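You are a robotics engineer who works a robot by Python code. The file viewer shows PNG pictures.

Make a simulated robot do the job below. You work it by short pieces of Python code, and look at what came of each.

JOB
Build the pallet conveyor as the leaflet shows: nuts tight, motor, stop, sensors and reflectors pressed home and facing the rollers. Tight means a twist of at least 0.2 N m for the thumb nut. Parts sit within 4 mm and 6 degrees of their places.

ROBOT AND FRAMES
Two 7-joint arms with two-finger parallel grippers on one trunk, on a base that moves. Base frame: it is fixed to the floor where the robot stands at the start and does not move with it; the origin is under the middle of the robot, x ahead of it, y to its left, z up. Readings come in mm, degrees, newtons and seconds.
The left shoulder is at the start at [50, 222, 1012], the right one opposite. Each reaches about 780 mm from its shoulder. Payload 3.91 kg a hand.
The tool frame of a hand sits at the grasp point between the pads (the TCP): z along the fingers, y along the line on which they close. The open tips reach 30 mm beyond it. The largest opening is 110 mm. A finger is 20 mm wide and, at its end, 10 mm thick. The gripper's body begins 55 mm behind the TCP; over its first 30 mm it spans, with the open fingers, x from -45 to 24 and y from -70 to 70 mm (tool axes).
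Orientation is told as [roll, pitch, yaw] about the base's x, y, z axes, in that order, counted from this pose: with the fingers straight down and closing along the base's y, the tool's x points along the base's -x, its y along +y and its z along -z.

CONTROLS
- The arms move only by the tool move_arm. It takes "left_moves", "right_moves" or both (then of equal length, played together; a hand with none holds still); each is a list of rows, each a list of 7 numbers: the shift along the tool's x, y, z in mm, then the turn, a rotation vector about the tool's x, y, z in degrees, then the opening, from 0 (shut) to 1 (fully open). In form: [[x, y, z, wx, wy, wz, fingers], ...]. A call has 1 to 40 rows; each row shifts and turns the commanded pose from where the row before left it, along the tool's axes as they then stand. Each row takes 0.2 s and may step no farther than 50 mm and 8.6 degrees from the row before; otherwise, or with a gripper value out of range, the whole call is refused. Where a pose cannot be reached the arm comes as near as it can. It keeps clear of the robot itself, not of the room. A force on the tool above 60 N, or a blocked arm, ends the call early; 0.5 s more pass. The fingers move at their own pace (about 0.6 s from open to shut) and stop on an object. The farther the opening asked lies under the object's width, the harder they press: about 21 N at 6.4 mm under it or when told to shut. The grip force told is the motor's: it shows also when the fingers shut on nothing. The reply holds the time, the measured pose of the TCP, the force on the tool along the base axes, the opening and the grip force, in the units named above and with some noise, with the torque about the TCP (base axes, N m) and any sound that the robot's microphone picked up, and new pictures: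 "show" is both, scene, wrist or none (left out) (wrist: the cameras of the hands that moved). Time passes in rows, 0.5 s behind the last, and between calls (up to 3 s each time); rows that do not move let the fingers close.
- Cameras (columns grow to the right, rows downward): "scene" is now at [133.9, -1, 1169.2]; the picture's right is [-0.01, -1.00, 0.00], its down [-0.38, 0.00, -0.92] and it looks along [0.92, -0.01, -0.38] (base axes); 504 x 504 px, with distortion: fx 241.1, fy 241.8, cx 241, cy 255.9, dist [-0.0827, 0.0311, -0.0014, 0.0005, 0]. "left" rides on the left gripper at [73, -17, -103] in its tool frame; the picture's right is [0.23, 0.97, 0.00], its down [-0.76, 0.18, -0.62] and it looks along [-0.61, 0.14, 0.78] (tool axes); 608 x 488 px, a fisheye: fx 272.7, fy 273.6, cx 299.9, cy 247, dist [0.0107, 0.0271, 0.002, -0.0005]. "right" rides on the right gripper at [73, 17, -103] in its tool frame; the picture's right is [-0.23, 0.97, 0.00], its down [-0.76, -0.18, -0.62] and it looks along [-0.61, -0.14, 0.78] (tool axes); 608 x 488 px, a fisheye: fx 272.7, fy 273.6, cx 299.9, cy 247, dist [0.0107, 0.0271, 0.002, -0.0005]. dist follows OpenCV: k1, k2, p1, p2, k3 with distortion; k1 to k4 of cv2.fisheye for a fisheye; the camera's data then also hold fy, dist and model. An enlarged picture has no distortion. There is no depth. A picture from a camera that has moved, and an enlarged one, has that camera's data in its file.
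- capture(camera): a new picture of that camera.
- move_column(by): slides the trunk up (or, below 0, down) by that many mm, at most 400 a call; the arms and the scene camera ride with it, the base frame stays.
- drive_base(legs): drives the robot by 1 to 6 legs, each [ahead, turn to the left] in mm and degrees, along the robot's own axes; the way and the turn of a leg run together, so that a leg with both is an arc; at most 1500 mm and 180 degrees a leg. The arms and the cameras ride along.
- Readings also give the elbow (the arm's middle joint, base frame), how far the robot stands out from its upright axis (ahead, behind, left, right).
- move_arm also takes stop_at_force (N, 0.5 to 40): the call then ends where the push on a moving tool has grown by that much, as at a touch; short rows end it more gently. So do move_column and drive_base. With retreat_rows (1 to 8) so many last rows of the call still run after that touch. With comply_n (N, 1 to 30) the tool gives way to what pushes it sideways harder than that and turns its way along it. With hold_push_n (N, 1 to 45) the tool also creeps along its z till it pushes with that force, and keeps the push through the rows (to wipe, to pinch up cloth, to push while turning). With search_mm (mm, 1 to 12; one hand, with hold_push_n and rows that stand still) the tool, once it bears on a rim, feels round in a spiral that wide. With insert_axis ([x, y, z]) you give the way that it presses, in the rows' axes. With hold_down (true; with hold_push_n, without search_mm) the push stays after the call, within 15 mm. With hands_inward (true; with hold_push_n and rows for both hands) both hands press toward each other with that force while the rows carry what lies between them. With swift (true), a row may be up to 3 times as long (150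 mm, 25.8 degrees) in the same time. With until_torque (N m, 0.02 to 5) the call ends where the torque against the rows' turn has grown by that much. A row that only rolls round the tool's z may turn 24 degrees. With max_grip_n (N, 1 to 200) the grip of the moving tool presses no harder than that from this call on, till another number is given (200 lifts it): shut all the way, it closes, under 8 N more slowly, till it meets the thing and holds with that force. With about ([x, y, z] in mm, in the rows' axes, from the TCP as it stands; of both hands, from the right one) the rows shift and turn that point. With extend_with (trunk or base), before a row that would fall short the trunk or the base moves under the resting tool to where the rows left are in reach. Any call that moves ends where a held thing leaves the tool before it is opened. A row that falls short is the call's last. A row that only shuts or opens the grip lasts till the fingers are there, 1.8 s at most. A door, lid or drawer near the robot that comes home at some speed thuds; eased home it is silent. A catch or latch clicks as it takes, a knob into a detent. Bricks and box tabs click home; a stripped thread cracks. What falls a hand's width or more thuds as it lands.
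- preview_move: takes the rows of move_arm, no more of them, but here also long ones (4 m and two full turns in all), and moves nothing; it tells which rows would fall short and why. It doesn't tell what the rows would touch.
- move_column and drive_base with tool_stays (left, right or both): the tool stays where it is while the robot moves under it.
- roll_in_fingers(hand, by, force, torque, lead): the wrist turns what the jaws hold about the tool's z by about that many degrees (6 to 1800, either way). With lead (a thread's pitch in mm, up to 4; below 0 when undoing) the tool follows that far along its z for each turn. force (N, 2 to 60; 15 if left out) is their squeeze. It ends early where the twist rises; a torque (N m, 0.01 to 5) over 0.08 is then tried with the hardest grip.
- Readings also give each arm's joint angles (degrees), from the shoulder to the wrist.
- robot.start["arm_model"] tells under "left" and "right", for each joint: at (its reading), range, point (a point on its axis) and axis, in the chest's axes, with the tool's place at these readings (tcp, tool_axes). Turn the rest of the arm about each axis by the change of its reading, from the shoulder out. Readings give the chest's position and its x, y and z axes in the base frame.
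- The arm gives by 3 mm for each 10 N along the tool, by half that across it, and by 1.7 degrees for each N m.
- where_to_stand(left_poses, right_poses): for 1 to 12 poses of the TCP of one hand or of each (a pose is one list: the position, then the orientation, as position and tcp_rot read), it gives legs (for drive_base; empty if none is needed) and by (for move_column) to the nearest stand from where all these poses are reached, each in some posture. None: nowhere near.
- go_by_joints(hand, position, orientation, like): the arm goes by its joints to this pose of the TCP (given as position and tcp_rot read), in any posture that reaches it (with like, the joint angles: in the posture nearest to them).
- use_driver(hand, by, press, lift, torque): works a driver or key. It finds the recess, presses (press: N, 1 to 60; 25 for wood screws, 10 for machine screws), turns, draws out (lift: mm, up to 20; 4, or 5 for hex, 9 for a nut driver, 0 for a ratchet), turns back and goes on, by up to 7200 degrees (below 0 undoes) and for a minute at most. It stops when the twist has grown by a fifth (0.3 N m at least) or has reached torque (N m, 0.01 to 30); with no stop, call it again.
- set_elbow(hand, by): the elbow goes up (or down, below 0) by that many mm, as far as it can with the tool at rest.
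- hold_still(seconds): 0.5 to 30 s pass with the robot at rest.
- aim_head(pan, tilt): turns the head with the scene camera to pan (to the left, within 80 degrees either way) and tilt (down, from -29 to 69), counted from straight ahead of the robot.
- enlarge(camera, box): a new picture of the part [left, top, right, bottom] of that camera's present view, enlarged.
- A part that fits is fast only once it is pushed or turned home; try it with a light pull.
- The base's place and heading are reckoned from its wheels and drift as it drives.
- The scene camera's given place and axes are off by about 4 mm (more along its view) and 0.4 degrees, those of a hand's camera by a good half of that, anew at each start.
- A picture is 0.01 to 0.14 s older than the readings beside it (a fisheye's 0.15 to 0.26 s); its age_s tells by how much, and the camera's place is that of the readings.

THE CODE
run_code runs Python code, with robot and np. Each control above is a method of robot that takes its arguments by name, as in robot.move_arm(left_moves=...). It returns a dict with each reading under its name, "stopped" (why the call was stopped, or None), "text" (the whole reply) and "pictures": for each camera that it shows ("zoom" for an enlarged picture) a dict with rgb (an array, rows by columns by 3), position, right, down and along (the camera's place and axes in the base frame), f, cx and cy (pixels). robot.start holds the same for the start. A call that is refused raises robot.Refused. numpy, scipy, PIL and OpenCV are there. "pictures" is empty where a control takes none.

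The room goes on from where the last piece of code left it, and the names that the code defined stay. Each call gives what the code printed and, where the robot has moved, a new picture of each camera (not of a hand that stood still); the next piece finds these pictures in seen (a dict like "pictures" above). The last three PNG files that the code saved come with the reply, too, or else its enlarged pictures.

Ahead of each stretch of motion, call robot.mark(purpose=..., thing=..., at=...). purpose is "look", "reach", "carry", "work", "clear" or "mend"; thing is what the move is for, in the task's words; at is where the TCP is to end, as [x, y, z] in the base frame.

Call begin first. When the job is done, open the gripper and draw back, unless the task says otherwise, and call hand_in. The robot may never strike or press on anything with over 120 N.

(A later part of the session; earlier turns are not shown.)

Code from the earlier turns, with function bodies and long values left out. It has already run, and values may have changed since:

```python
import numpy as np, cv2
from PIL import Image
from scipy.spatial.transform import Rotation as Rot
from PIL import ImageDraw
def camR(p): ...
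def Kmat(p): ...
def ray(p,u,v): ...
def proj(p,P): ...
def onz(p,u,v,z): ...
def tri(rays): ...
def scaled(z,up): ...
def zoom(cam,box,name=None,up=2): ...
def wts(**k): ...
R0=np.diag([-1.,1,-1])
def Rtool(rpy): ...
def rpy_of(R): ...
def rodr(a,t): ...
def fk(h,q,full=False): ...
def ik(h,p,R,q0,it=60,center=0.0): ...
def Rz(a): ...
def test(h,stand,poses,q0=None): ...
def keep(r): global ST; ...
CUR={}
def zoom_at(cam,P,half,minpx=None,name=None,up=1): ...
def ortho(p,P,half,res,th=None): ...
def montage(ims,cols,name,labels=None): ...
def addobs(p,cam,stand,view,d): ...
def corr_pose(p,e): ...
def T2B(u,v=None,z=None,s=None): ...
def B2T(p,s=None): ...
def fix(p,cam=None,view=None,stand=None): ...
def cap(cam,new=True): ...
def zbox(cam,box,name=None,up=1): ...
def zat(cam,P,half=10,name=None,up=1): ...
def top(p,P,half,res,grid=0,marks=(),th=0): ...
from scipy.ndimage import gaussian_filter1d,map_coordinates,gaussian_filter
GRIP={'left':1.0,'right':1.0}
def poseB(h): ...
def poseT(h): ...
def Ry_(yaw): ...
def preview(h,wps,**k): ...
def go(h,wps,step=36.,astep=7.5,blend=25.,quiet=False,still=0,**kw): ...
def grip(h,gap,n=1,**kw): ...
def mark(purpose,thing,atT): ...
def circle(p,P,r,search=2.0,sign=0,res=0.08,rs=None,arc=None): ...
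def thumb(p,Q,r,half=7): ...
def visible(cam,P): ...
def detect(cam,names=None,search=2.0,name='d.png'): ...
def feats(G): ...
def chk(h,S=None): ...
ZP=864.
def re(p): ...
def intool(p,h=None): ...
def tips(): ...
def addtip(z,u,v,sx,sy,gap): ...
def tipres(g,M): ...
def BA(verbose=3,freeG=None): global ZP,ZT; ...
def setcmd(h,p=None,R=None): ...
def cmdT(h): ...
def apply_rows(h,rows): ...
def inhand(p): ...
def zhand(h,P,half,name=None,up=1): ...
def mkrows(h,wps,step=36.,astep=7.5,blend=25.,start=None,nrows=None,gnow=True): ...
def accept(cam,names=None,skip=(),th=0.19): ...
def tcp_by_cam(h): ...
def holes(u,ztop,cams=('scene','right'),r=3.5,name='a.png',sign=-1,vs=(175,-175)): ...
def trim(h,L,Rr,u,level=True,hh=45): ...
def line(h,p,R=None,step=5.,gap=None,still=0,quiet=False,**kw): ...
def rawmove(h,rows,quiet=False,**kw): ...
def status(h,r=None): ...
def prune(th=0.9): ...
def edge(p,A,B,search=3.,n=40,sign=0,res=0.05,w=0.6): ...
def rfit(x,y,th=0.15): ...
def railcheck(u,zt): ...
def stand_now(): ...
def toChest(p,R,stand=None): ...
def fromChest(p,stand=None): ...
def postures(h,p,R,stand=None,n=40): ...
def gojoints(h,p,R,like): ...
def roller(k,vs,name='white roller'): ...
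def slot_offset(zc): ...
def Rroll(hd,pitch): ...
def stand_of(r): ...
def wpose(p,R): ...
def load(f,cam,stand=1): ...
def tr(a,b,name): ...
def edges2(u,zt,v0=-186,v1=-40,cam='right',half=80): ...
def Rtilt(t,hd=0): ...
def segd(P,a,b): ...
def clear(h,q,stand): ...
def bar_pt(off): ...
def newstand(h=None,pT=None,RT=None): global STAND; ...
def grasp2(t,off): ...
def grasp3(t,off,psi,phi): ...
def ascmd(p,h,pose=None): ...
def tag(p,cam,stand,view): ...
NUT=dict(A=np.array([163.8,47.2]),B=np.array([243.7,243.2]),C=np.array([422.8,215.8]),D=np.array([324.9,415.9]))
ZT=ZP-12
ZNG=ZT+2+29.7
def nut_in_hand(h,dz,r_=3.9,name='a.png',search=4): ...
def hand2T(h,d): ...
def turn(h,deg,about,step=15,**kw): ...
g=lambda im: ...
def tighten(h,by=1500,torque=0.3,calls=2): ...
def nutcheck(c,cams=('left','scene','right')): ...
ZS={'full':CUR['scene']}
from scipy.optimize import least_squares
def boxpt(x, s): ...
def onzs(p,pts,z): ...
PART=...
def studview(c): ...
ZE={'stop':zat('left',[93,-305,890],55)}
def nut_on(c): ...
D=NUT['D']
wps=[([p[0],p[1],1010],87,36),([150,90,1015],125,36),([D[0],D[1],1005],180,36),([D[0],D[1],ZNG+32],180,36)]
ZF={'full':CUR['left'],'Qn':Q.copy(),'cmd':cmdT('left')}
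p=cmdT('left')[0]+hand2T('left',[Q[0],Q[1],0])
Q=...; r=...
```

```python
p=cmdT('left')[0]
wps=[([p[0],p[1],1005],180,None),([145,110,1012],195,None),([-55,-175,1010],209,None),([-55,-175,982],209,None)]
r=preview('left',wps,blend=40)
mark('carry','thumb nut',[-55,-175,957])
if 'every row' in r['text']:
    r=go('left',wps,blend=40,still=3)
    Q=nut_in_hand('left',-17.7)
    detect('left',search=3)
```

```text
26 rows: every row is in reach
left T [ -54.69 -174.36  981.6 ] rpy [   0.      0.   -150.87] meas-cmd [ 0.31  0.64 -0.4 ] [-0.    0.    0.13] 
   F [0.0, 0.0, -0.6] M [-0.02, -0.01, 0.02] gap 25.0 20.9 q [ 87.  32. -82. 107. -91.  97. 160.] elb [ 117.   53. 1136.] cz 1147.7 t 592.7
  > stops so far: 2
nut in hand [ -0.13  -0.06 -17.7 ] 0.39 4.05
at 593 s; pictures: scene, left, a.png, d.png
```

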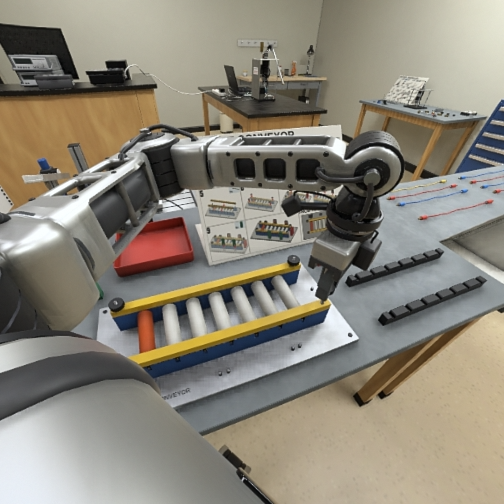

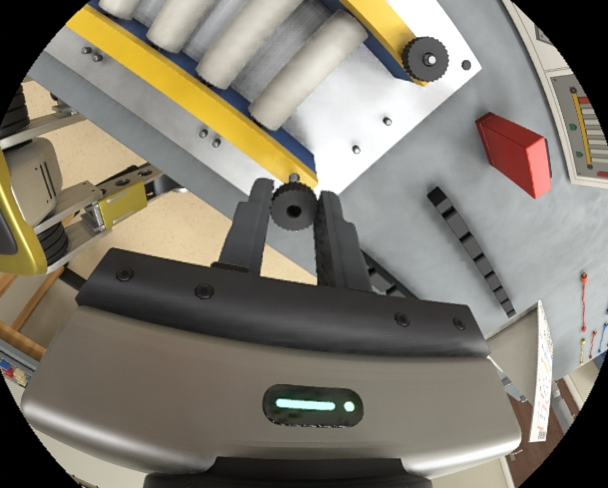

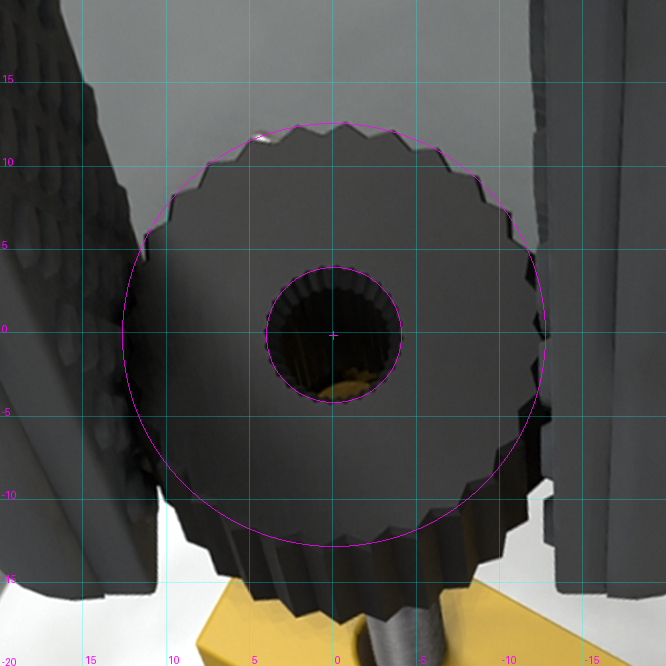

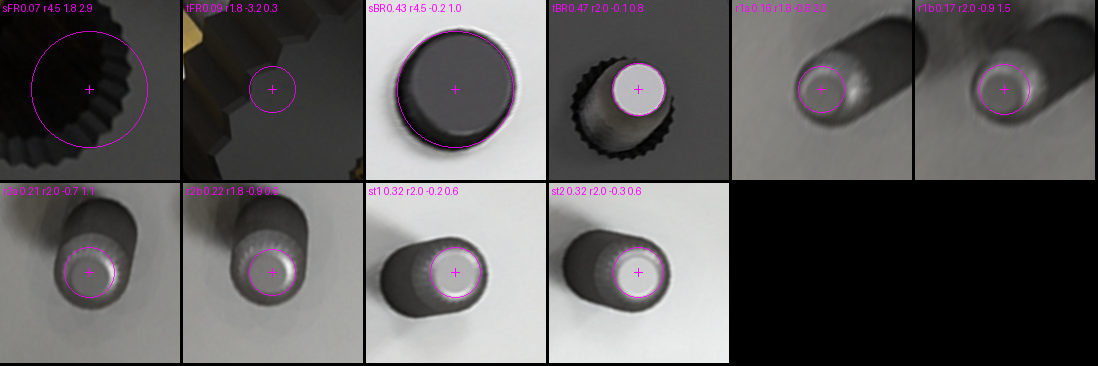

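```python
accept('left',names=('sBR','tBR','st1','st2','r2a','r2b'));BA(1)
nutc,im=studview([-55,-175])
ZE['stop2']=zat('left',[93,-305,890],50)
montage([im,ZE['stop2']['rgb']],2,'a.png')
```

```text
{'H': 77.0, 'hp': 7.75, 'tw': 9.75, 'pb': 1.0, 'tz': 29.72} ZP 861.21 0.5 stand 6 [690.79 -37.61   9.29] [0.48 0.51 0.07]
l102 [ 0.58 -0.17  0.58  0.02  0.    0.07] [0.15 0.03 0.29 0.31 0.09 0.13]
TCP by camera [ -54.31 -175.79  981.68] [   0.02   -0.02 -150.89] cmd [ -54.97 -175.2   982.  ]
nut bottom centre [ -54.23 -175.69  949.98]
at 593 s; pictures: a.png
```

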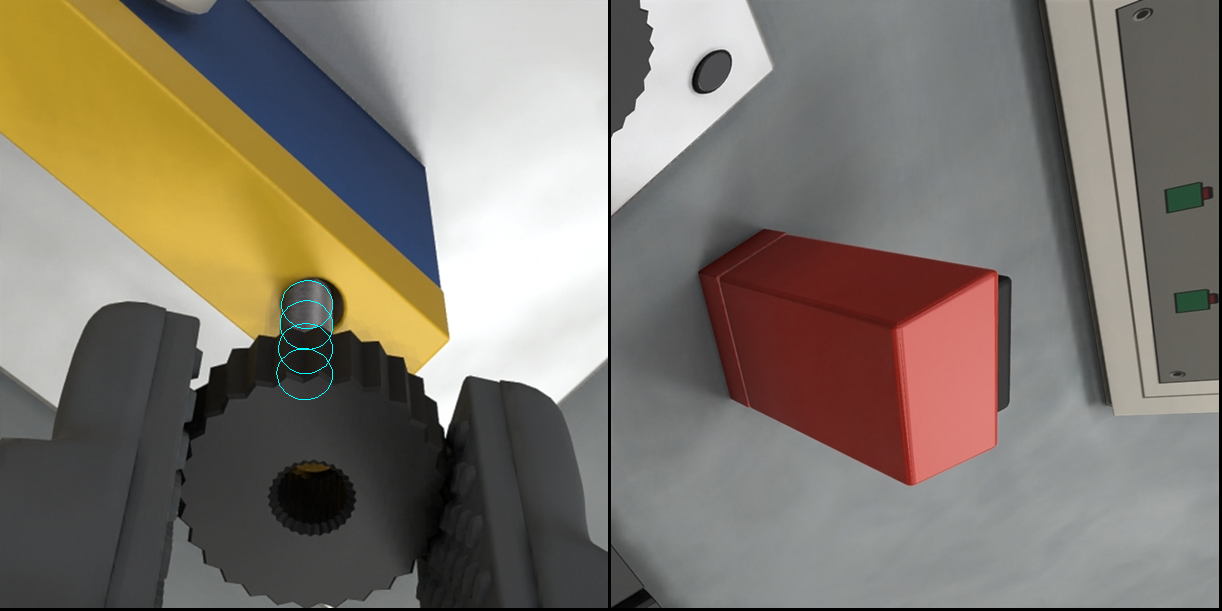

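```python
r=nut_on([-55,-175])
```

```text
left T [ -55.32 -175.46  955.6 ] rpy [   0.      0.   -150.89] meas-cmd [ 0.42 -0.96 -0.  ] [-0.    0.    0.13] 
   F [0.3, 0.9, 0.3] M [-0.01, 0.02, -0.04] gap 25.0 21.3 q [ 84.  32. -83. 108. -94.  95. 160.] elb [ 114.   56. 1122.] cz 1147.7 t 595.5
  > stops so far: 2
  > stopped in row 7 (left hand): the force on the tool changed by as much as was asked; the commanded pose now lies on the row's line, as far along as the tool got
every row is in reach
left T [ -57.33 -174.73  955.1 ] rpy [   0.      0.   -106.09] meas-cmd [-1.7 -0.2  0. ] [-0.    0.   -0.07] 
   F [0.4, -0.3, 2.8] M [0.01, -0.01, 0.05] gap 25.0 20.8 q [  86.   32.  -86.  108.  -93.   93. -155.] elb [ 118.   54. 1130.] cz 1147.7 t 600.2
  > stops so far: 2
nut in hand [ -0.16  -0.06 -17.7 ] 0.42 4.05
at 600 s; pictures: scene, left, a.png
```

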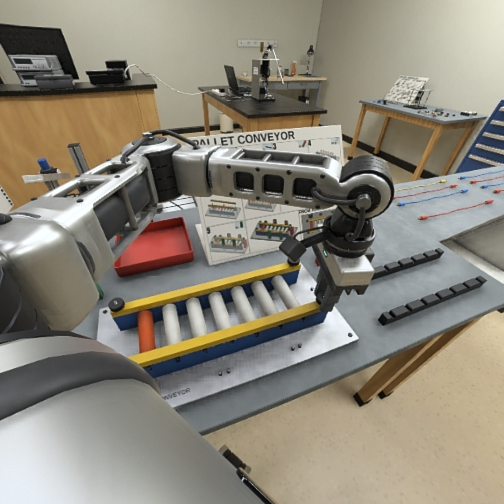

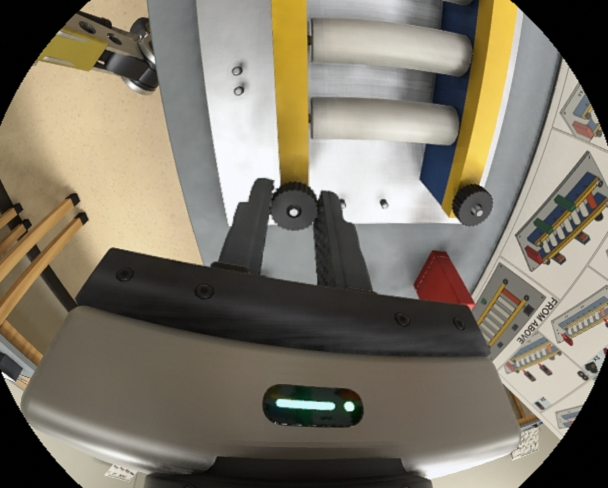

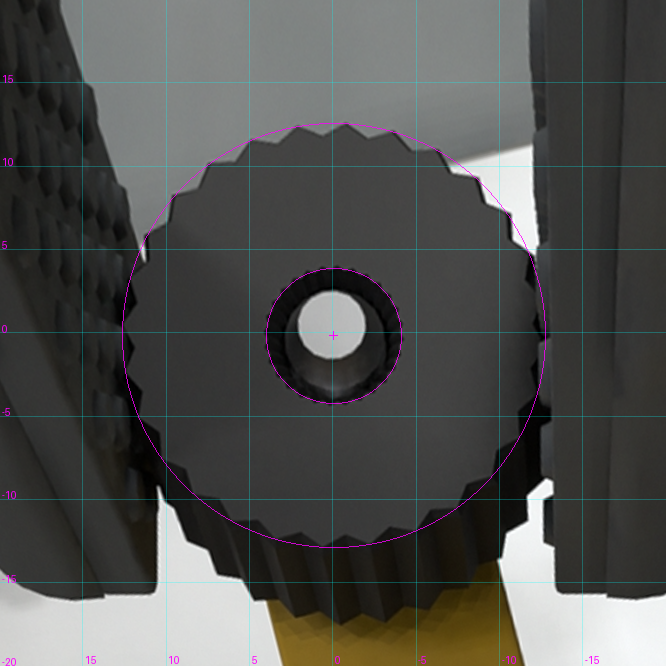

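```python
r=tighten('left')
nutcheck([-55,-175],cams=('left','scene'))
```

```text
['fingers rolled: 1070.0', 'strokes: 7']
left T [ -55.37 -175.15  952.5 ] rpy [  0.3    0.2  -95.99] meas-cmd [0. 0. 0.] [ 0.  0. -0.] 
   F [0.4, -0.4, 0.0] M [0.02, 0.03, 0.03] gap 38.9 0.0 q [  81.   31.  -80.  108.  -96.   97. -145.] elb [ 113.   55. 1108.] cz 1147.7 t 662.0
['fingers rolled: 209.0', 'strokes: 4', 'stopped: it turns too hard, or the strokes slip, at about 0.27 N m']
left T [ -55.18 -175.18  952.6 ] rpy [-0.2   0.   43.71] meas-cmd [0. 0. 0.] [-0.  0.  0.] 
   F [-0.1, 0.7, 0.1] M [0.02, 0.0, 0.03] gap 39.6 0.1 q [ 77.  31. -75. 108. -99. 101.  -6.] elb [ 113.   56. 1091.] cz 1147.7 t 693.0
at 693 s; pictures: scene, left, a.png
```

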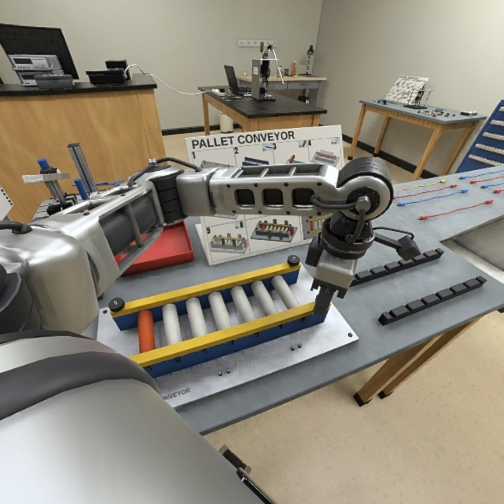

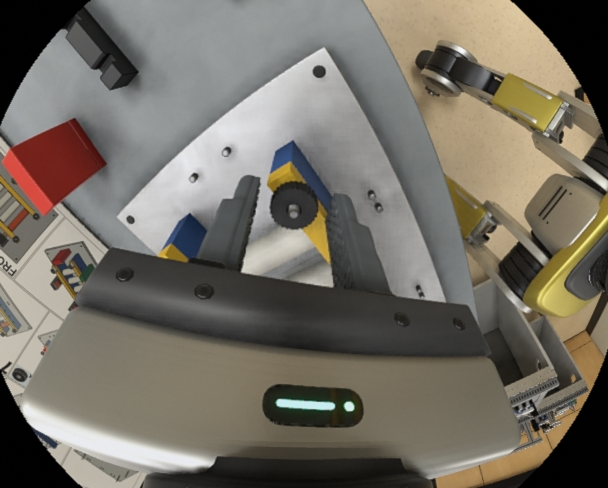

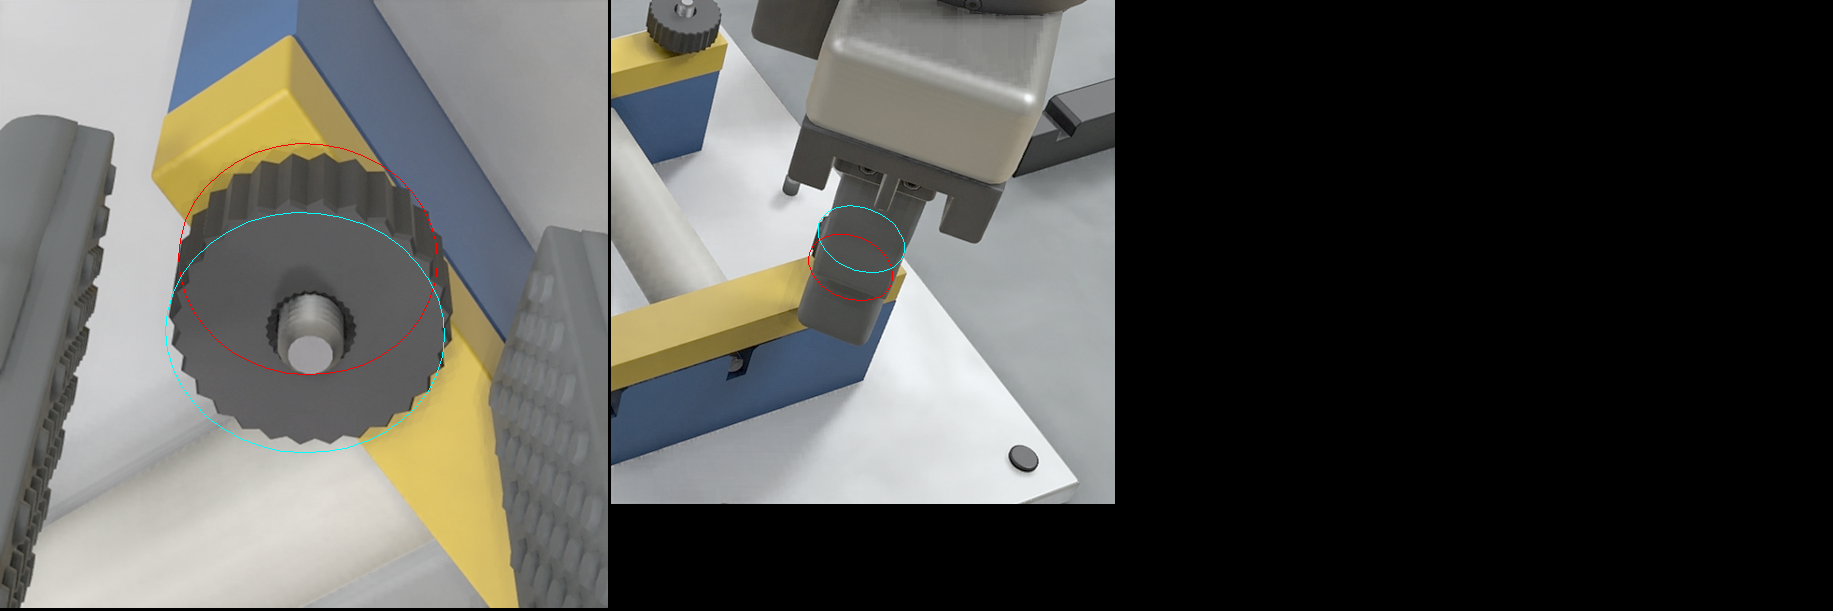

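```python
ZE['stop3']=zat('left',[93,-305,890],50)
def boxgeo(x):
    # x: cu,cv,z0,heading,d,w,h,tilt_about_x,tilt_about_y
    R=Rot.from_euler('xy',[x[7],x[8]],degrees=True).as_matrix()@Rz(x[3]);o=np.array(x[:3])
    return lambda s:o+(np.atleast_2d(s)*[x[4]/2,x[5]/2,x[6]])@R.T, R
BE=[]
for a in(-1,1):
    for b in(-1,1): BE.append(((a,b,0),(a,b,1),(a,0,0),(0,b,0)))
for t,n in((0,-1),(1,1)):
    for a in(-1,1):
        BE.append(((a,-1,t),(a,1,t),(a,0,0),(0,0,n)));BE.append(((-1,a,t),(1,a,t),(0,a,0),(0,0,n)))
FEAT={'red':lambda im:(im[...,0]-im[...,1])/(im.sum(2)+40)*3,'green':lambda im:(im[...,1]-im[...,0])/(im.sum(2)+40)*5,'dark':lambda im:-np.log(im.mean(2)+10)}
def fitbox(views,x0,free,col,search=(2.5,1.0,0.6),name='a.png',inner=False,mask=None,bev=0.0,show=True):
    x=np.array(x0,float);free=list(free)
    F=[gaussian_filter(FEAT[col](v['rgb'].astype(float)),0.8) for v in views]
    for smm in search:
        obs=[];f,R=boxgeo(x)
        for vi,v in enumerate(views):
            H,W=v['rgb'].shape[:2];cen=proj(v,f([0,0,.5]))[0]
            for A,B,n1,n2 in BE:
                A=np.array(A,float);B=np.array(B,float);mid=f((A+B)/2)[0];e=v['position']-mid;e/=np.linalg.norm(e)
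                v1,v2=(R@np.array(n1))@e,(R@np.array(n2))@e
                if (v1>0)==(v2>0): continue
                L=np.linalg.norm(f(B)-f(A));n=max(5,int(L/2))
                for t in np.linspace(2.5/L,1-2.5/L,n):
                    s=A+t*(B-A);P=f(s)[0]
                    if mask and not mask(vi,s,P): continue
                    uv=proj(v,P)[0];tg=proj(v,f(s+0.01*(B-A)))[0]-uv;tg/=np.linalg.norm(tg);nn=np.array([-tg[1],tg[0]])
                    if nn@(uv-cen)<0: nn=-nn
                    ed=(f(B)-f(A))[0];out=np.cross(ed,P-v['position']);out/=np.linalg.norm(out);ppm=abs((proj(v,P+out*.5)[0]-uv)@nn)*2
                    o=np.arange(-smm*ppm-1,smm*ppm+1,.25);pp=uv+o[:,None]*nn
                    if pp.min()<3 or pp[:,0].max()>W-4 or pp[:,1].max()>H-4: continue
                    pr=np.mean([map_coordinates(F[vi],[(pp+k*tg)[:,1],(pp+k*tg)[:,0]],order=1) for k in(-2,0,2)],0)
                    g=-gaussian_filter1d(pr,2,order=1);i=g.argmax()
                    if g[i]<0.004 or i in(0,len(o)-1): continue
                    obs.append((vi,s,pp[i],nn,ppm))
        def res(y):
            xx=x.copy();xx[free]=y;f,_=boxgeo(xx);out=np.zeros(len(obs))
            for vi,v in enumerate(views):
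                I=[i for i,o in enumerate(obs) if o[0]==vi]
                if I: out[I]=((proj(v,f(np.array([obs[i][1] for i in I])))-np.array([obs[i][2] for i in I]))*np.array([obs[i][3] for i in I])).sum(1)/np.array([obs[i][4] for i in I])-bev
            return out
        s=least_squares(res,x[free],loss='cauchy',f_scale=max(0.15,smm/5));x[free]=s.x;rr=res(s.x)
    if show:
        ims=[];f,_=boxgeo(x)
        for vi,v in enumerate(views):
            I=Image.fromarray((255*(v['rgb']/255.)**0.7).astype(np.uint8));d=ImageDraw.Draw(I)
            for A,B,_,_ in BE: d.line([tuple(p) for p in proj(v,f(np.linspace(A,B,8)))],fill=(0,255,255))
            for o,e in zip(obs,rr):
                if o[0]==vi: d.ellipse([o[2][0]-1.5,o[2][1]-1.5,o[2][0]+1.5,o[2][1]+1.5],fill=(255,255,0) if abs(e)<.3 else (255,0,255))
            ims.append(np.array(I))
        montage(ims,3,name)
    print('box',x.round(2),'n',len(obs),'inl',(abs(rr)<.3).sum(),'med',np.median(abs(rr)).round(2));return x
a=re(ZE['stop2']);b=re(ZS['stop'])
print(tri([ray(a,898-611,329),ray(b,1256-1014,715-507)]),tri([ray(a,998-611,272),ray(b,1240-1014,683-507)]),tri([ray(a,911-611,486),ray(b,1390-1014,710-507)]))
xs=fitbox([re(ZE['stop']),a,b,re(ZE['stop3'])],[93.2,-305.5,ZT,-9.6,19,54,75,0,0],[0,1,3,4,5,6],'red',search=(5,2,1,.6),bev=0.2)
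```

```text
(array([  88.81, -278.22,  923.63]), [0.21, 0.21]) (array([ 108.07, -282.44,  922.95]), [0.48, 0.48]) (array([  79.73, -328.98,  924.5 ]), [0.01, 0.01])
box [  93.22 -304.23  849.21   -9.6    19.71   52.48   76.04    0.      0.  ] n 578 inl 412 med 0.15
at 693 s; pictures: a.png
```

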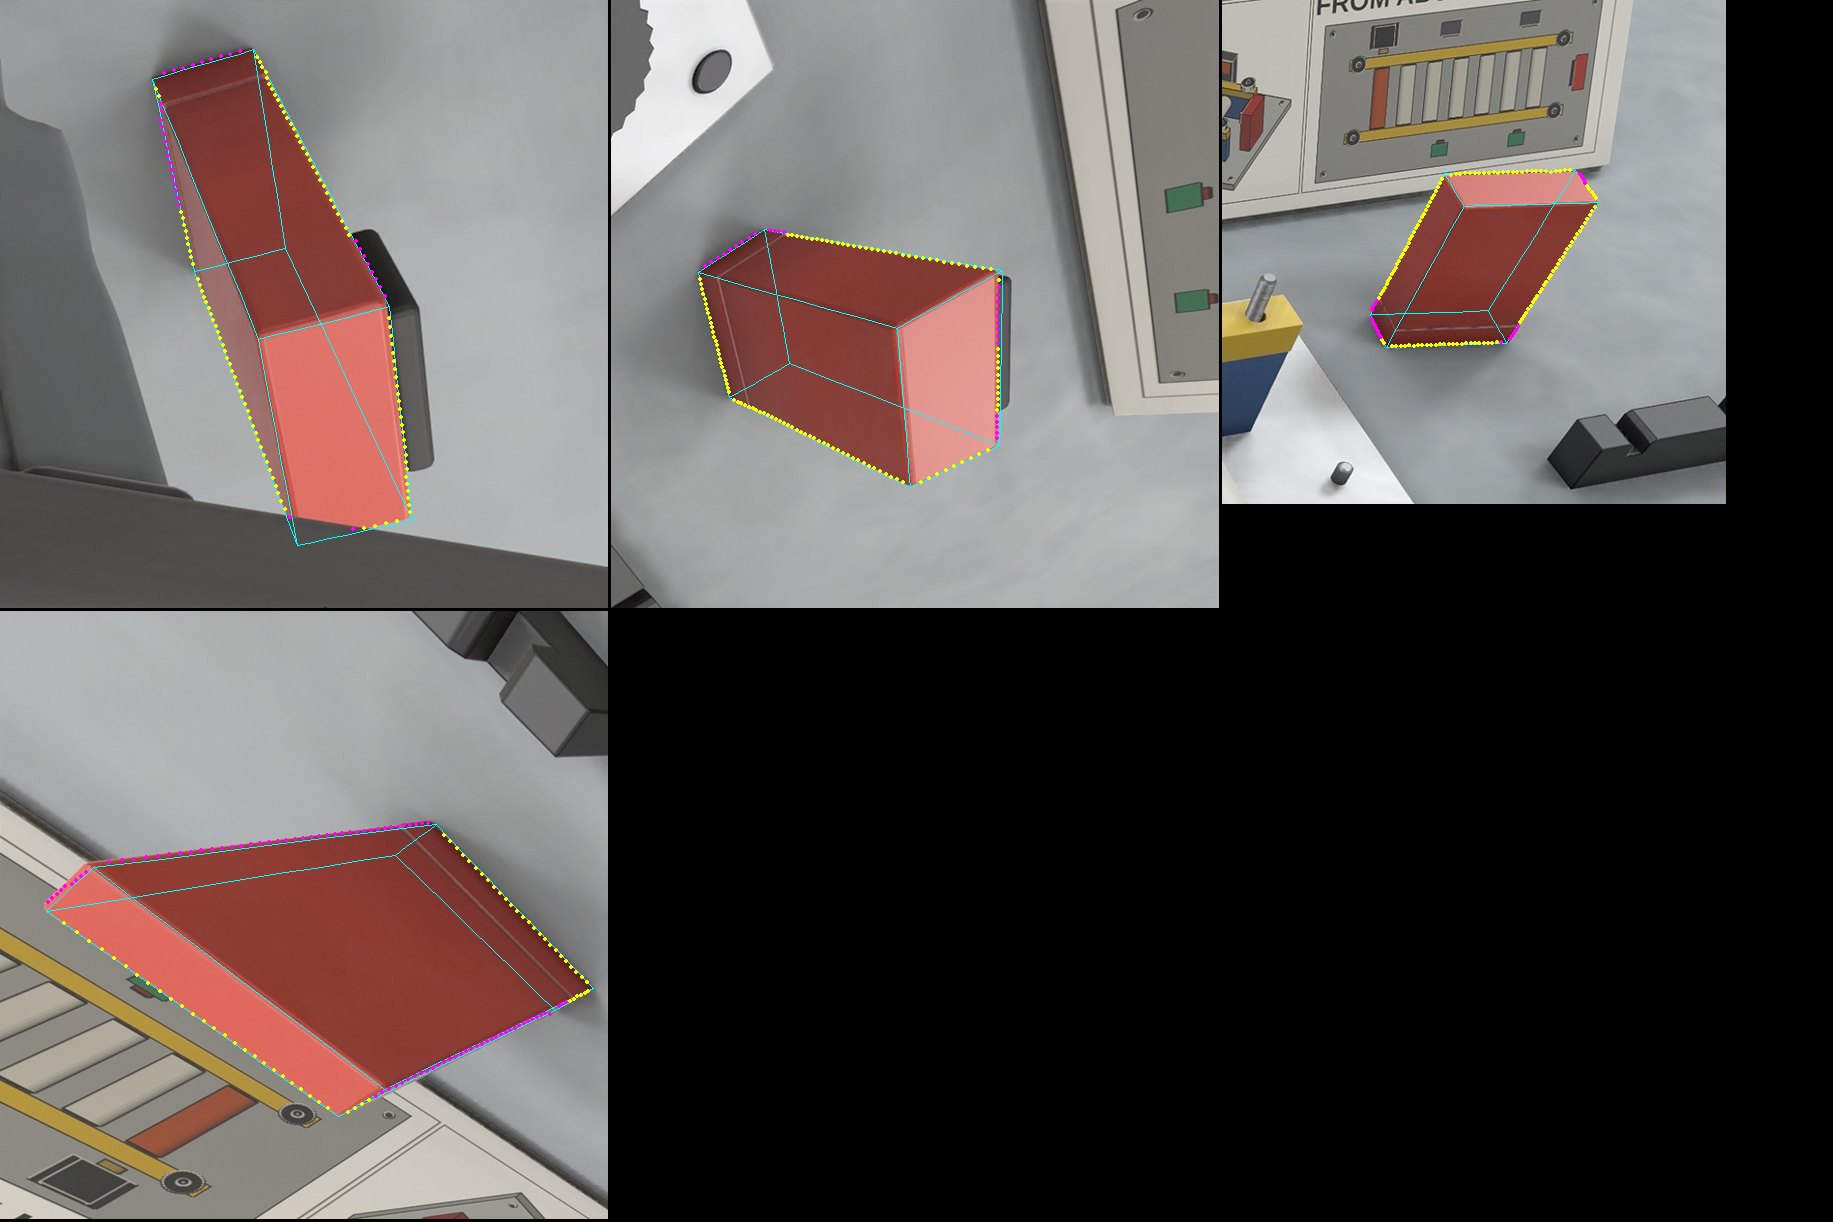

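```python
PART['stop']=dict(c=xs[:2].copy(),hd=xs[3],d=xs[4],w=xs[5],h=xs[6])
c=PART['stop']['c'];p=cmdT('left')[0];yaw=PART['stop']['hd']
GRIP['left']=ST['left_finger_gap']/110
wps=[([p[0],p[1],990],43.7,68),([c[0],c[1],985],yaw,68),([c[0],c[1],906],yaw,68)]
r=preview('left',wps,blend=20)
mark('reach','stop',[c[0],c[1],906])
if 'every row' in r['text']:
    r=go('left',wps,blend=20,step=28,still=3)
    cap('left');zh=zhand('left',[0,0,-18],48)
    xh=fitbox([zh],[0,0,ZT-906,0,19.71,52.48,76.04,0,0],[0,1,2,3],'red',search=(3,1.5,.6),bev=0.2)
```

```text
13 rows: every row is in reach
left T [  92.26 -303.45  904.4 ] rpy [-0.    0.2  -9.39] meas-cmd [-0.96  0.78 -1.6 ] [0.03 0.2  0.21] 
   F [-0.3, -0.2, 0.9] M [-0.02, -0.02, 0.03] gap 67.8 0.0 q [  81.   14.  -82.   47. -100.   89. -102.] elb [  62.  -15. 1108.] cz 1147.6 t 696.5
  > stops so far: 2
box [ -0.82  -1.18 -55.47   1.18  19.71  52.48  76.04   0.     0.  ] n 146 inl 107 med 0.08
at 697 s; pictures: scene, left, a.png
```

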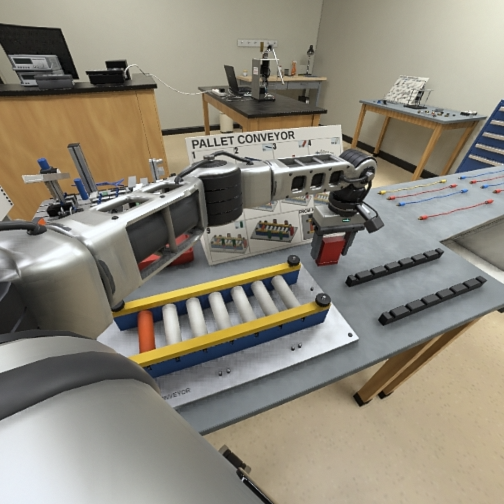

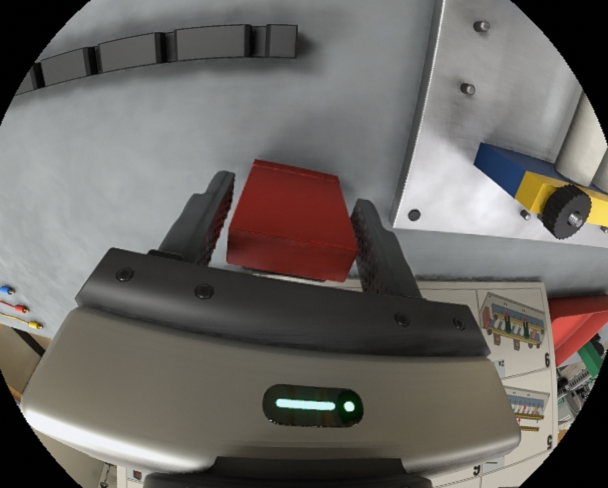

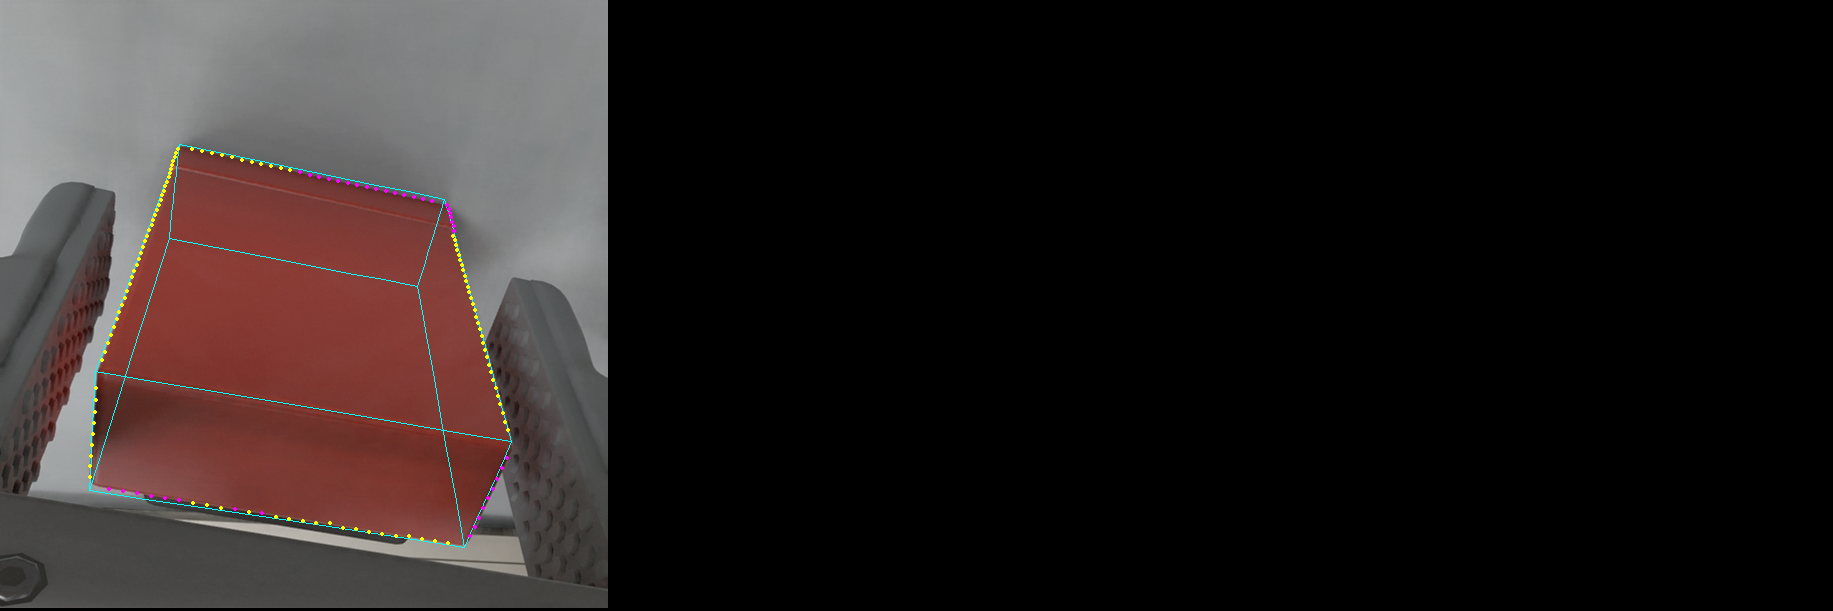

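```python
p=cmdT('left')[0]+hand2T('left',[0,xh[1],0])
r=line('left',p,gap=60,quiet=True)
r=grip('left',0,n=2)
def fitbox(views,x0,free,col,search=(2.5,1.0,0.6),name='a.png',mask=None,rb=1.2,foot=8.,show=True,rf=0.3):
    x=np.array(x0,float);free=list(free)
    F=[gaussian_filter(FEAT[col](v['rgb'].astype(float)),0.8) for v in views]
    for smm in search:
        obs=[];f,R=boxgeo(x)
        for vi,v in enumerate(views):
            H,W=v['rgb'].shape[:2];cen=proj(v,f([0,0,.5]))[0]
            for A,B,n1,n2 in BE:
                A=np.array(A,float);B=np.array(B,float);mid=f((A+B)/2)[0];e=v['position']-mid;e/=np.linalg.norm(e)
                v1,v2=(R@np.array(n1))@e,(R@np.array(n2))@e
                if (v1>0)==(v2>0): continue
                L=np.linalg.norm(f(B)-f(A));n=max(5,int(L/2))
                for t in np.linspace(2.5/L,1-2.5/L,n):
                    s=A+t*(B-A);P=f(s)[0];zz=s[2]*x[6]
                    if mask and not mask(vi,s,P): continue
                    if abs(zz-foot)<2: continue
                    uv=proj(v,P)[0];tg=proj(v,f(s+0.01*(B-A)))[0]-uv;tg/=np.linalg.norm(tg);nn=np.array([-tg[1],tg[0]])
                    if nn@(uv-cen)<0: nn=-nn
                    ed=(f(B)-f(A))[0];out=np.cross(ed,P-v['position']);out/=np.linalg.norm(out);ppm=abs((proj(v,P+out*.5)[0]-uv)@nn)*2
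                    ins=(rb if zz>foot else rf)*(abs(out@R@np.array(n1))+abs(out@R@np.array(n2))-1)
                    o=np.arange(-smm*ppm-1,smm*ppm+1,.25)-ins*ppm;pp=uv+o[:,None]*nn
                    if pp.min()<3 or pp[:,0].max()>W-4 or pp[:,1].max()>H-4: continue
                    pr=np.mean([map_coordinates(F[vi],[(pp+k*tg)[:,1],(pp+k*tg)[:,0]],order=1) for k in(-2,0,2)],0)
                    g=-gaussian_filter1d(pr,2,order=1);i=g.argmax()
                    if g[i]<0.004 or i in(0,len(o)-1): continue
                    obs.append((vi,s,pp[i],nn,ppm,ins))
        def res(y):
            xx=x.copy();xx[free]=y;f,_=boxgeo(xx);out=np.zeros(len(obs))
            for vi,v in enumerate(views):
                I=[i for i,o in enumerate(obs) if o[0]==vi]
                if I: out[I]=((proj(v,f(np.array([obs[i][1] for i in I])))-np.array([obs[i][2] for i in I]))*np.array([obs[i][3] for i in I])).sum(1)/np.array([obs[i][4] for i in I])-np.array([obs[i][5] for i in I])
            return out
        s=least_squares(res,x[free],loss='cauchy',f_scale=max(0.15,smm/5));x[free]=s.x;rr=res(s.x)
    if show:
        ims=[];f,_=boxgeo(x)
        for vi,v in enumerate(views):
            I=Image.fromarray((255*(v['rgb']/255.)**0.7).astype(np.uint8));d=ImageDraw.Draw(I)
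            for A,B,_,_ in BE: d.line([tuple(p) for p in proj(v,f(np.linspace(A,B,8)))],fill=(0,255,255))
            for o,e in zip(obs,rr):
                if o[0]==vi: d.ellipse([o[2][0]-1.5,o[2][1]-1.5,o[2][0]+1.5,o[2][1]+1.5],fill=(255,255,0) if abs(e)<.2 else (255,0,255))
            ims.append(np.array(I))
        montage(ims,min(3,len(ims)),name)
    print('box',x.round(2),'n',len(obs),'inl',(abs(rr)<.2).sum(),'med',np.median(abs(rr)).round(3));return x
for rb in (0.8,1.2,1.6):
    xs=fitbox([re(ZE['stop']),re(ZE['stop2']),re(ZS['stop'])],xs,[0,1,3,4,5,6],'red',search=(1,.6),rb=rb,show=False)
cap('left');zh2=zhand('left',[0,0,-18],44)
for fr in ([0,1,2,3],[0,1,2,3,4,5],[0,1,2,3,7,8]):
    xh=fitbox([zh2],[0,0,ZT-906,0,20,52,76,0,0],fr,'red',search=(2,1,.6))
```

```text
left T [  92.57 -304.01  906.3 ] rpy [-0.    0.2  -9.39] meas-cmd [-0.45  1.38  0.3 ] [0.03 0.2  0.21] 
   F [-0.2, -0.5, -0.1] M [0.01, 0.01, 0.0] gap 54.0 21.1 q [  82.   14.  -82.   46. -100.   89. -102.] elb [  60.  -16. 1106.] cz 1147.6 t 697.9
  > stops so far: 2
box [  93.17 -304.09  849.21   -9.33   19.66   52.98   76.17    0.      0.  ] n 420 inl 319 med 0.065
box [  93.18 -304.11  849.21   -9.34   19.7    53.38   76.37    0.      0.  ] n 420 inl 318 med 0.053
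box [  93.2  -304.16  849.21   -9.35   19.78   53.74   76.44    0.      0.  ] n 420 inl 316 med 0.05
box [ -2.05  -0.67 -54.3    2.28  20.    52.    76.     0.     0.  ] n 135 inl 59 med 0.279
box [ -1.74  -0.52 -54.77   0.09  18.82  53.41  76.     0.     0.  ] n 142 inl 106 med 0.089
box [ -1.72  -0.63 -52.98   0.16  20.    52.    76.     0.18  -1.9 ] n 144 inl 110 med 0.109
at 698 s; pictures: scene, left, a.png
```

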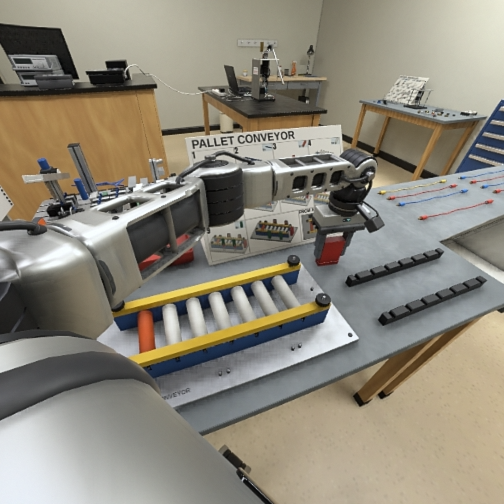

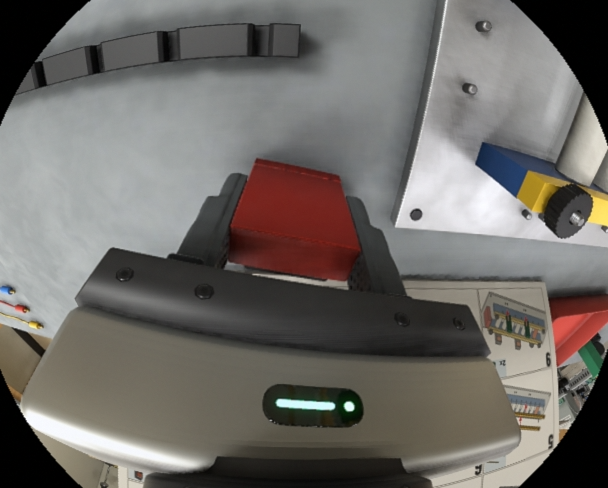

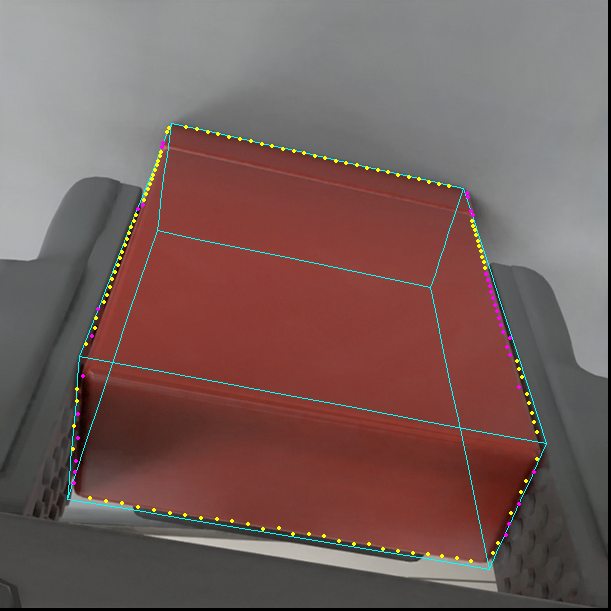

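```python
detect('left',names=('sBR','tBR','st1','st2','s2a','s2b'),search=3)
accept('left',names=('sBR','tBR','st1','st2'));BA(1);pc,Rc=tcp_by_cam('left')
for rb in (1.5,2.0):
    xs=fitbox([re(ZE['stop']),re(ZE['stop2']),re(ZS['stop'])],[93.2,-304.16,ZT,-9.35,20,54,76.5,0,0],[0,1,3,6],'red',search=(1,.6),rb=rb,show=False)
    xh=fitbox([zh2],[0,0,ZT-pc[2],0,20,54,xs[6],0,0],[0,1,2,3],'red',search=(2,1,.6),rb=rb,show=False)
    xh=fitbox([zh2],[0,0,ZT-pc[2],0,20,54,xs[6],0,0],[0,1,3,6],'red',search=(2,1,.6),rb=rb)
print('table fit in hand frame',R0@Rc.T@(np.r_[xs[:2],ZT]-pc))
```

```text
{'H': 77.02, 'hp': 7.74, 'tw': 9.74, 'pb': 0.99, 'tz': 29.72} ZP 861.15 0.49 stand 6 [690.7  -37.49   9.29] [0.44 0.46 0.06]
l107 [-0.41  0.88 -0.75 -0.04 -0.03  0.02] [0.32 0.15 0.23]
TCP by camera [  94.04 -304.68  905.39] [-0.09  0.1  -9.51] cmd [  93.06 -305.54  906.  ]
box [  93.22 -304.26  849.15   -8.9    20.     54.     76.2     0.      0.  ] n 431 inl 306 med 0.105
box [ -0.43  -0.21 -56.68   0.08  20.    54.    76.2    0.     0.  ] n 142 inl 106 med 0.107
box [ -0.59  -0.34 -56.23   0.11  20.    54.    75.88   0.     0.  ] n 140 inl 105 med 0.118
box [  93.26 -304.26  849.15   -9.34   20.     54.     76.45    0.      0.  ] n 425 inl 320 med 0.059
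box [ -0.57  -0.16 -56.43   0.22  20.    54.    76.45   0.     0.  ] n 142 inl 101 med 0.091
box [ -0.61  -0.17 -56.23   0.18  20.    54.    76.18   0.     0.  ] n 146 inl 109 med 0.087
table fit in hand frame [ -0.74   0.37 -56.23]
at 698 s; pictures: d.png, a.png
```

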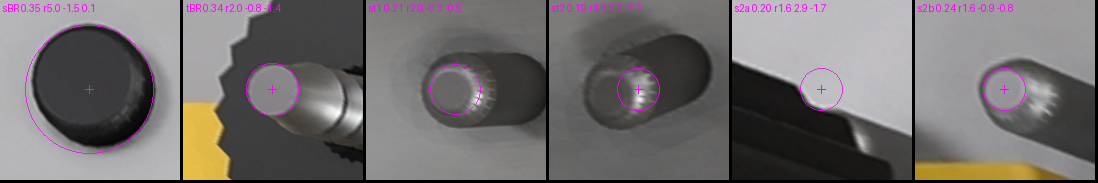

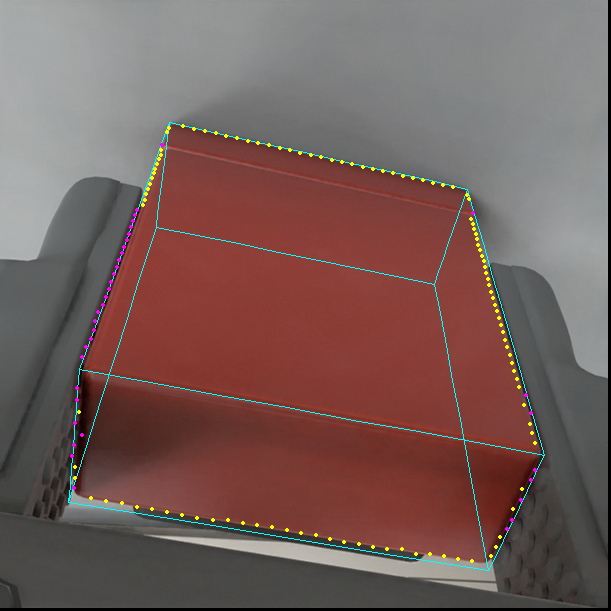

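```python
HELD=np.array([-0.6,-0.1,-56.3]);HY=0.15
p=cmdT('left')[0]
tgt=np.array([0,-212.,ZP]);Rp=Ry_(90-HY);pt=tgt-Rp@R0@HELD
print(pt)
wps=[([p[0],p[1],965],-9.6,None),([8,-245,965],90-HY,None),([pt[0],pt[1],pt[2]+38],90-HY,None)]
r=preview('left',wps)
mark('carry','stop',pt)
if 'every row' in r['text']:
    r=go('left',wps,still=3)
    cap('left');detect('left',search=3)
    zh2=zhand('left',[0,0,-25],46)
    xh=fitbox([zh2],[*HELD,0,20,54,76.3,0,0],[0,1,3],'red',search=(2,1,.6),rb=2.0)
```

```text
[  -0.1  -211.4   917.45]
18 rows: every row is in reach
left T [  -0.77 -210.95  955.  ] rpy [-0.1  -0.3  89.81] meas-cmd [-0.67  0.45 -0.45] [ 0.3  -0.1  -0.04] 
   F [-0.3, 0.5, -0.8] M [-0.01, 0.02, 0.0] gap 54.0 20.8 q [ 80.  30. -76.  94. -98.  99.  27.] elb [ 111.   52. 1103.] cz 1147.6 t 702.2
  > stops so far: 2
box [ -0.6   -0.07 -56.3    0.36  20.    54.    76.3    0.     0.  ] n 146 inl 97 med 0.12
at 702 s; pictures: scene, left, d.png, a.png
```

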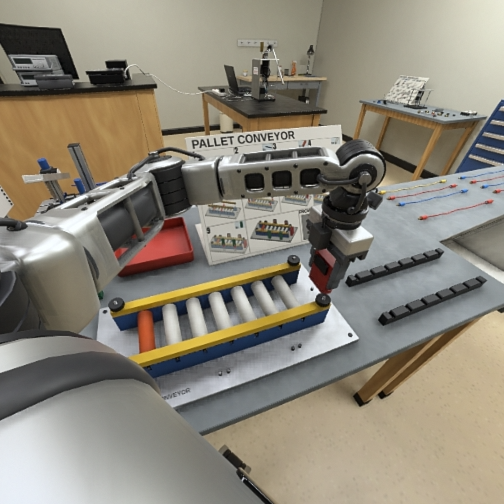

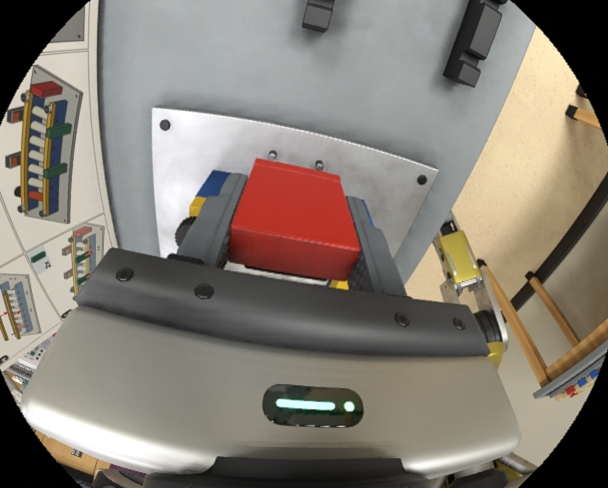

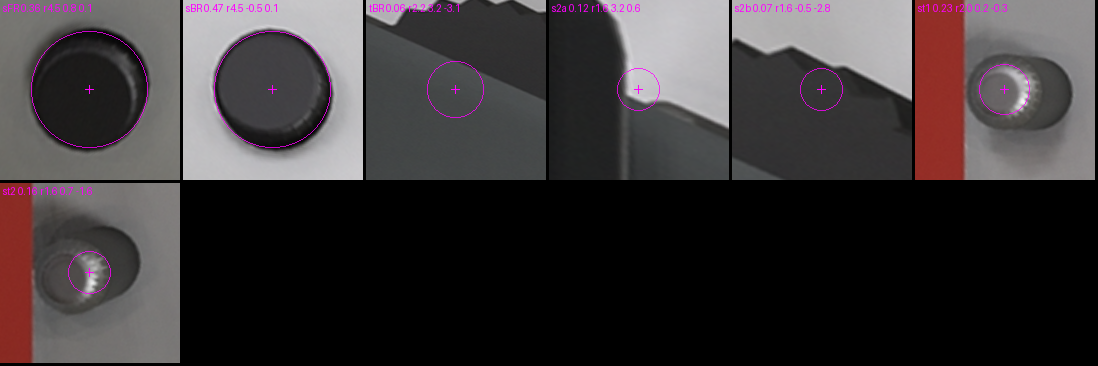

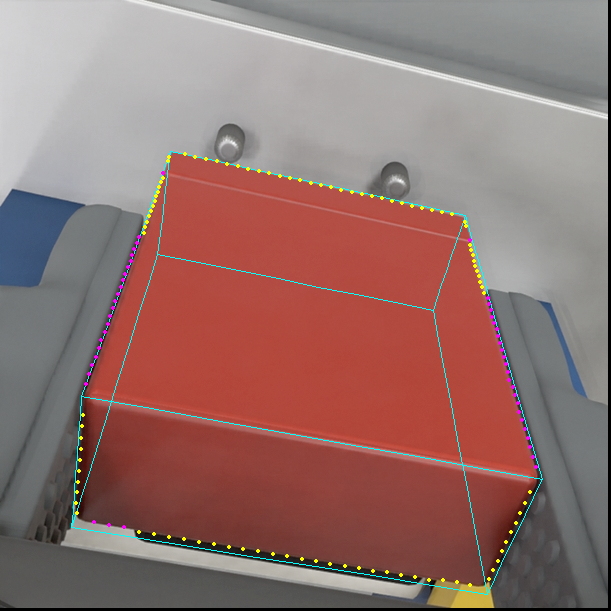

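```python
def pinfeet(cam,pins,search=2.0,name='b.png',sign=-1):
    ims=[];out=[]
    for c in pins:
        P=np.array([c[0],c[1],ZP]);z=zat(cam,P+[0,0,3],9);d=z['position']-P
        # ortho image: x to the right = -v, y down = -u
        a=np.degrees(np.arctan2(-d[0],-d[1]))
        Qp,s,rr=circle(z,P,3.0,search,sign,arc=(a-85,a+85))
        ims.append(top(z,P,9,.06,marks=[(Qp[0],Qp[1],3.0),(c[0],c[1])]));out.append(Qp-P);print('pin',c,(Qp-P).round(2),round(s,2))
    montage(ims,len(ims),name);return np.array(out)
accept('left',names=('sFR','sBR'));BA(1);pc,Rc=tcp_by_cam('left')
dp=pinfeet('left',[(18,-212),(-18,-212)])
print('stop bottom',pc+Rc@R0@HELD,rpy_of(Rc)[2]+xh[3])
```

```text
{'H': 77.02, 'hp': 7.75, 'tw': 9.74, 'pb': 1.0, 'tz': 29.72} ZP 861.15 0.49 stand 6 [690.7  -37.42   9.29] [0.41 0.42 0.06]
l108 [ 0.1   0.39 -0.99 -0.    0.    0.01] [0.06 0.05]
TCP by camera [  -0.06 -210.39  954.23] [-0.05 -0.41 89.94] cmd [  -0.12 -211.47  955.45]
pin (18, -212) [0.02 0.18 0.  ] 0.38
pin (-18, -212) [-0.05  0.21  0.  ] 0.38
stop bottom [   0.09 -210.59  897.92] 90.29762435030463
at 702 s; pictures: b.png
```

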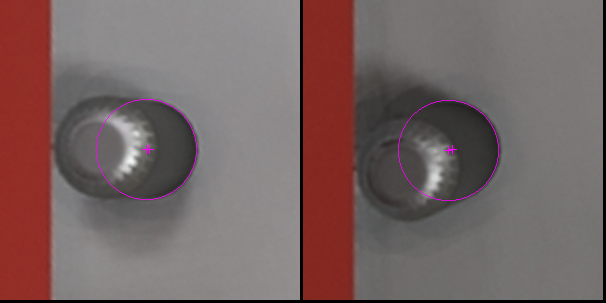

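```python
b=pc+Rc@R0@HELD
p=cmdT('left')[0]+np.array([0,-212,ZP])+dp.mean(0)-b;print(p)
r=line('left',p+[0,0,11],R=90-HY-0.2,step=14,quiet=True)
r=line('left',p+[0,0,-1.5],step=2.5,stop_at_force=6)
```

```text
[  -0.22 -212.69  918.68]
left T [  -0.03 -211.96  918.8 ] rpy [ 0.    0.1  89.91] meas-cmd [0.19 0.73 1.62] [-0.1   0.    0.26] 
   F [-1.5, 2.4, 0.2] M [-0.28, -0.31, 0.04] gap 54.0 21.2 q [  76.   30.  -78.   93. -102.   95.   26.] elb [ 110.   54. 1086.] cz 1147.6 t 704.6
  > heard: snap
  > stops so far: 2
at 705 s; pictures: scene, left
```

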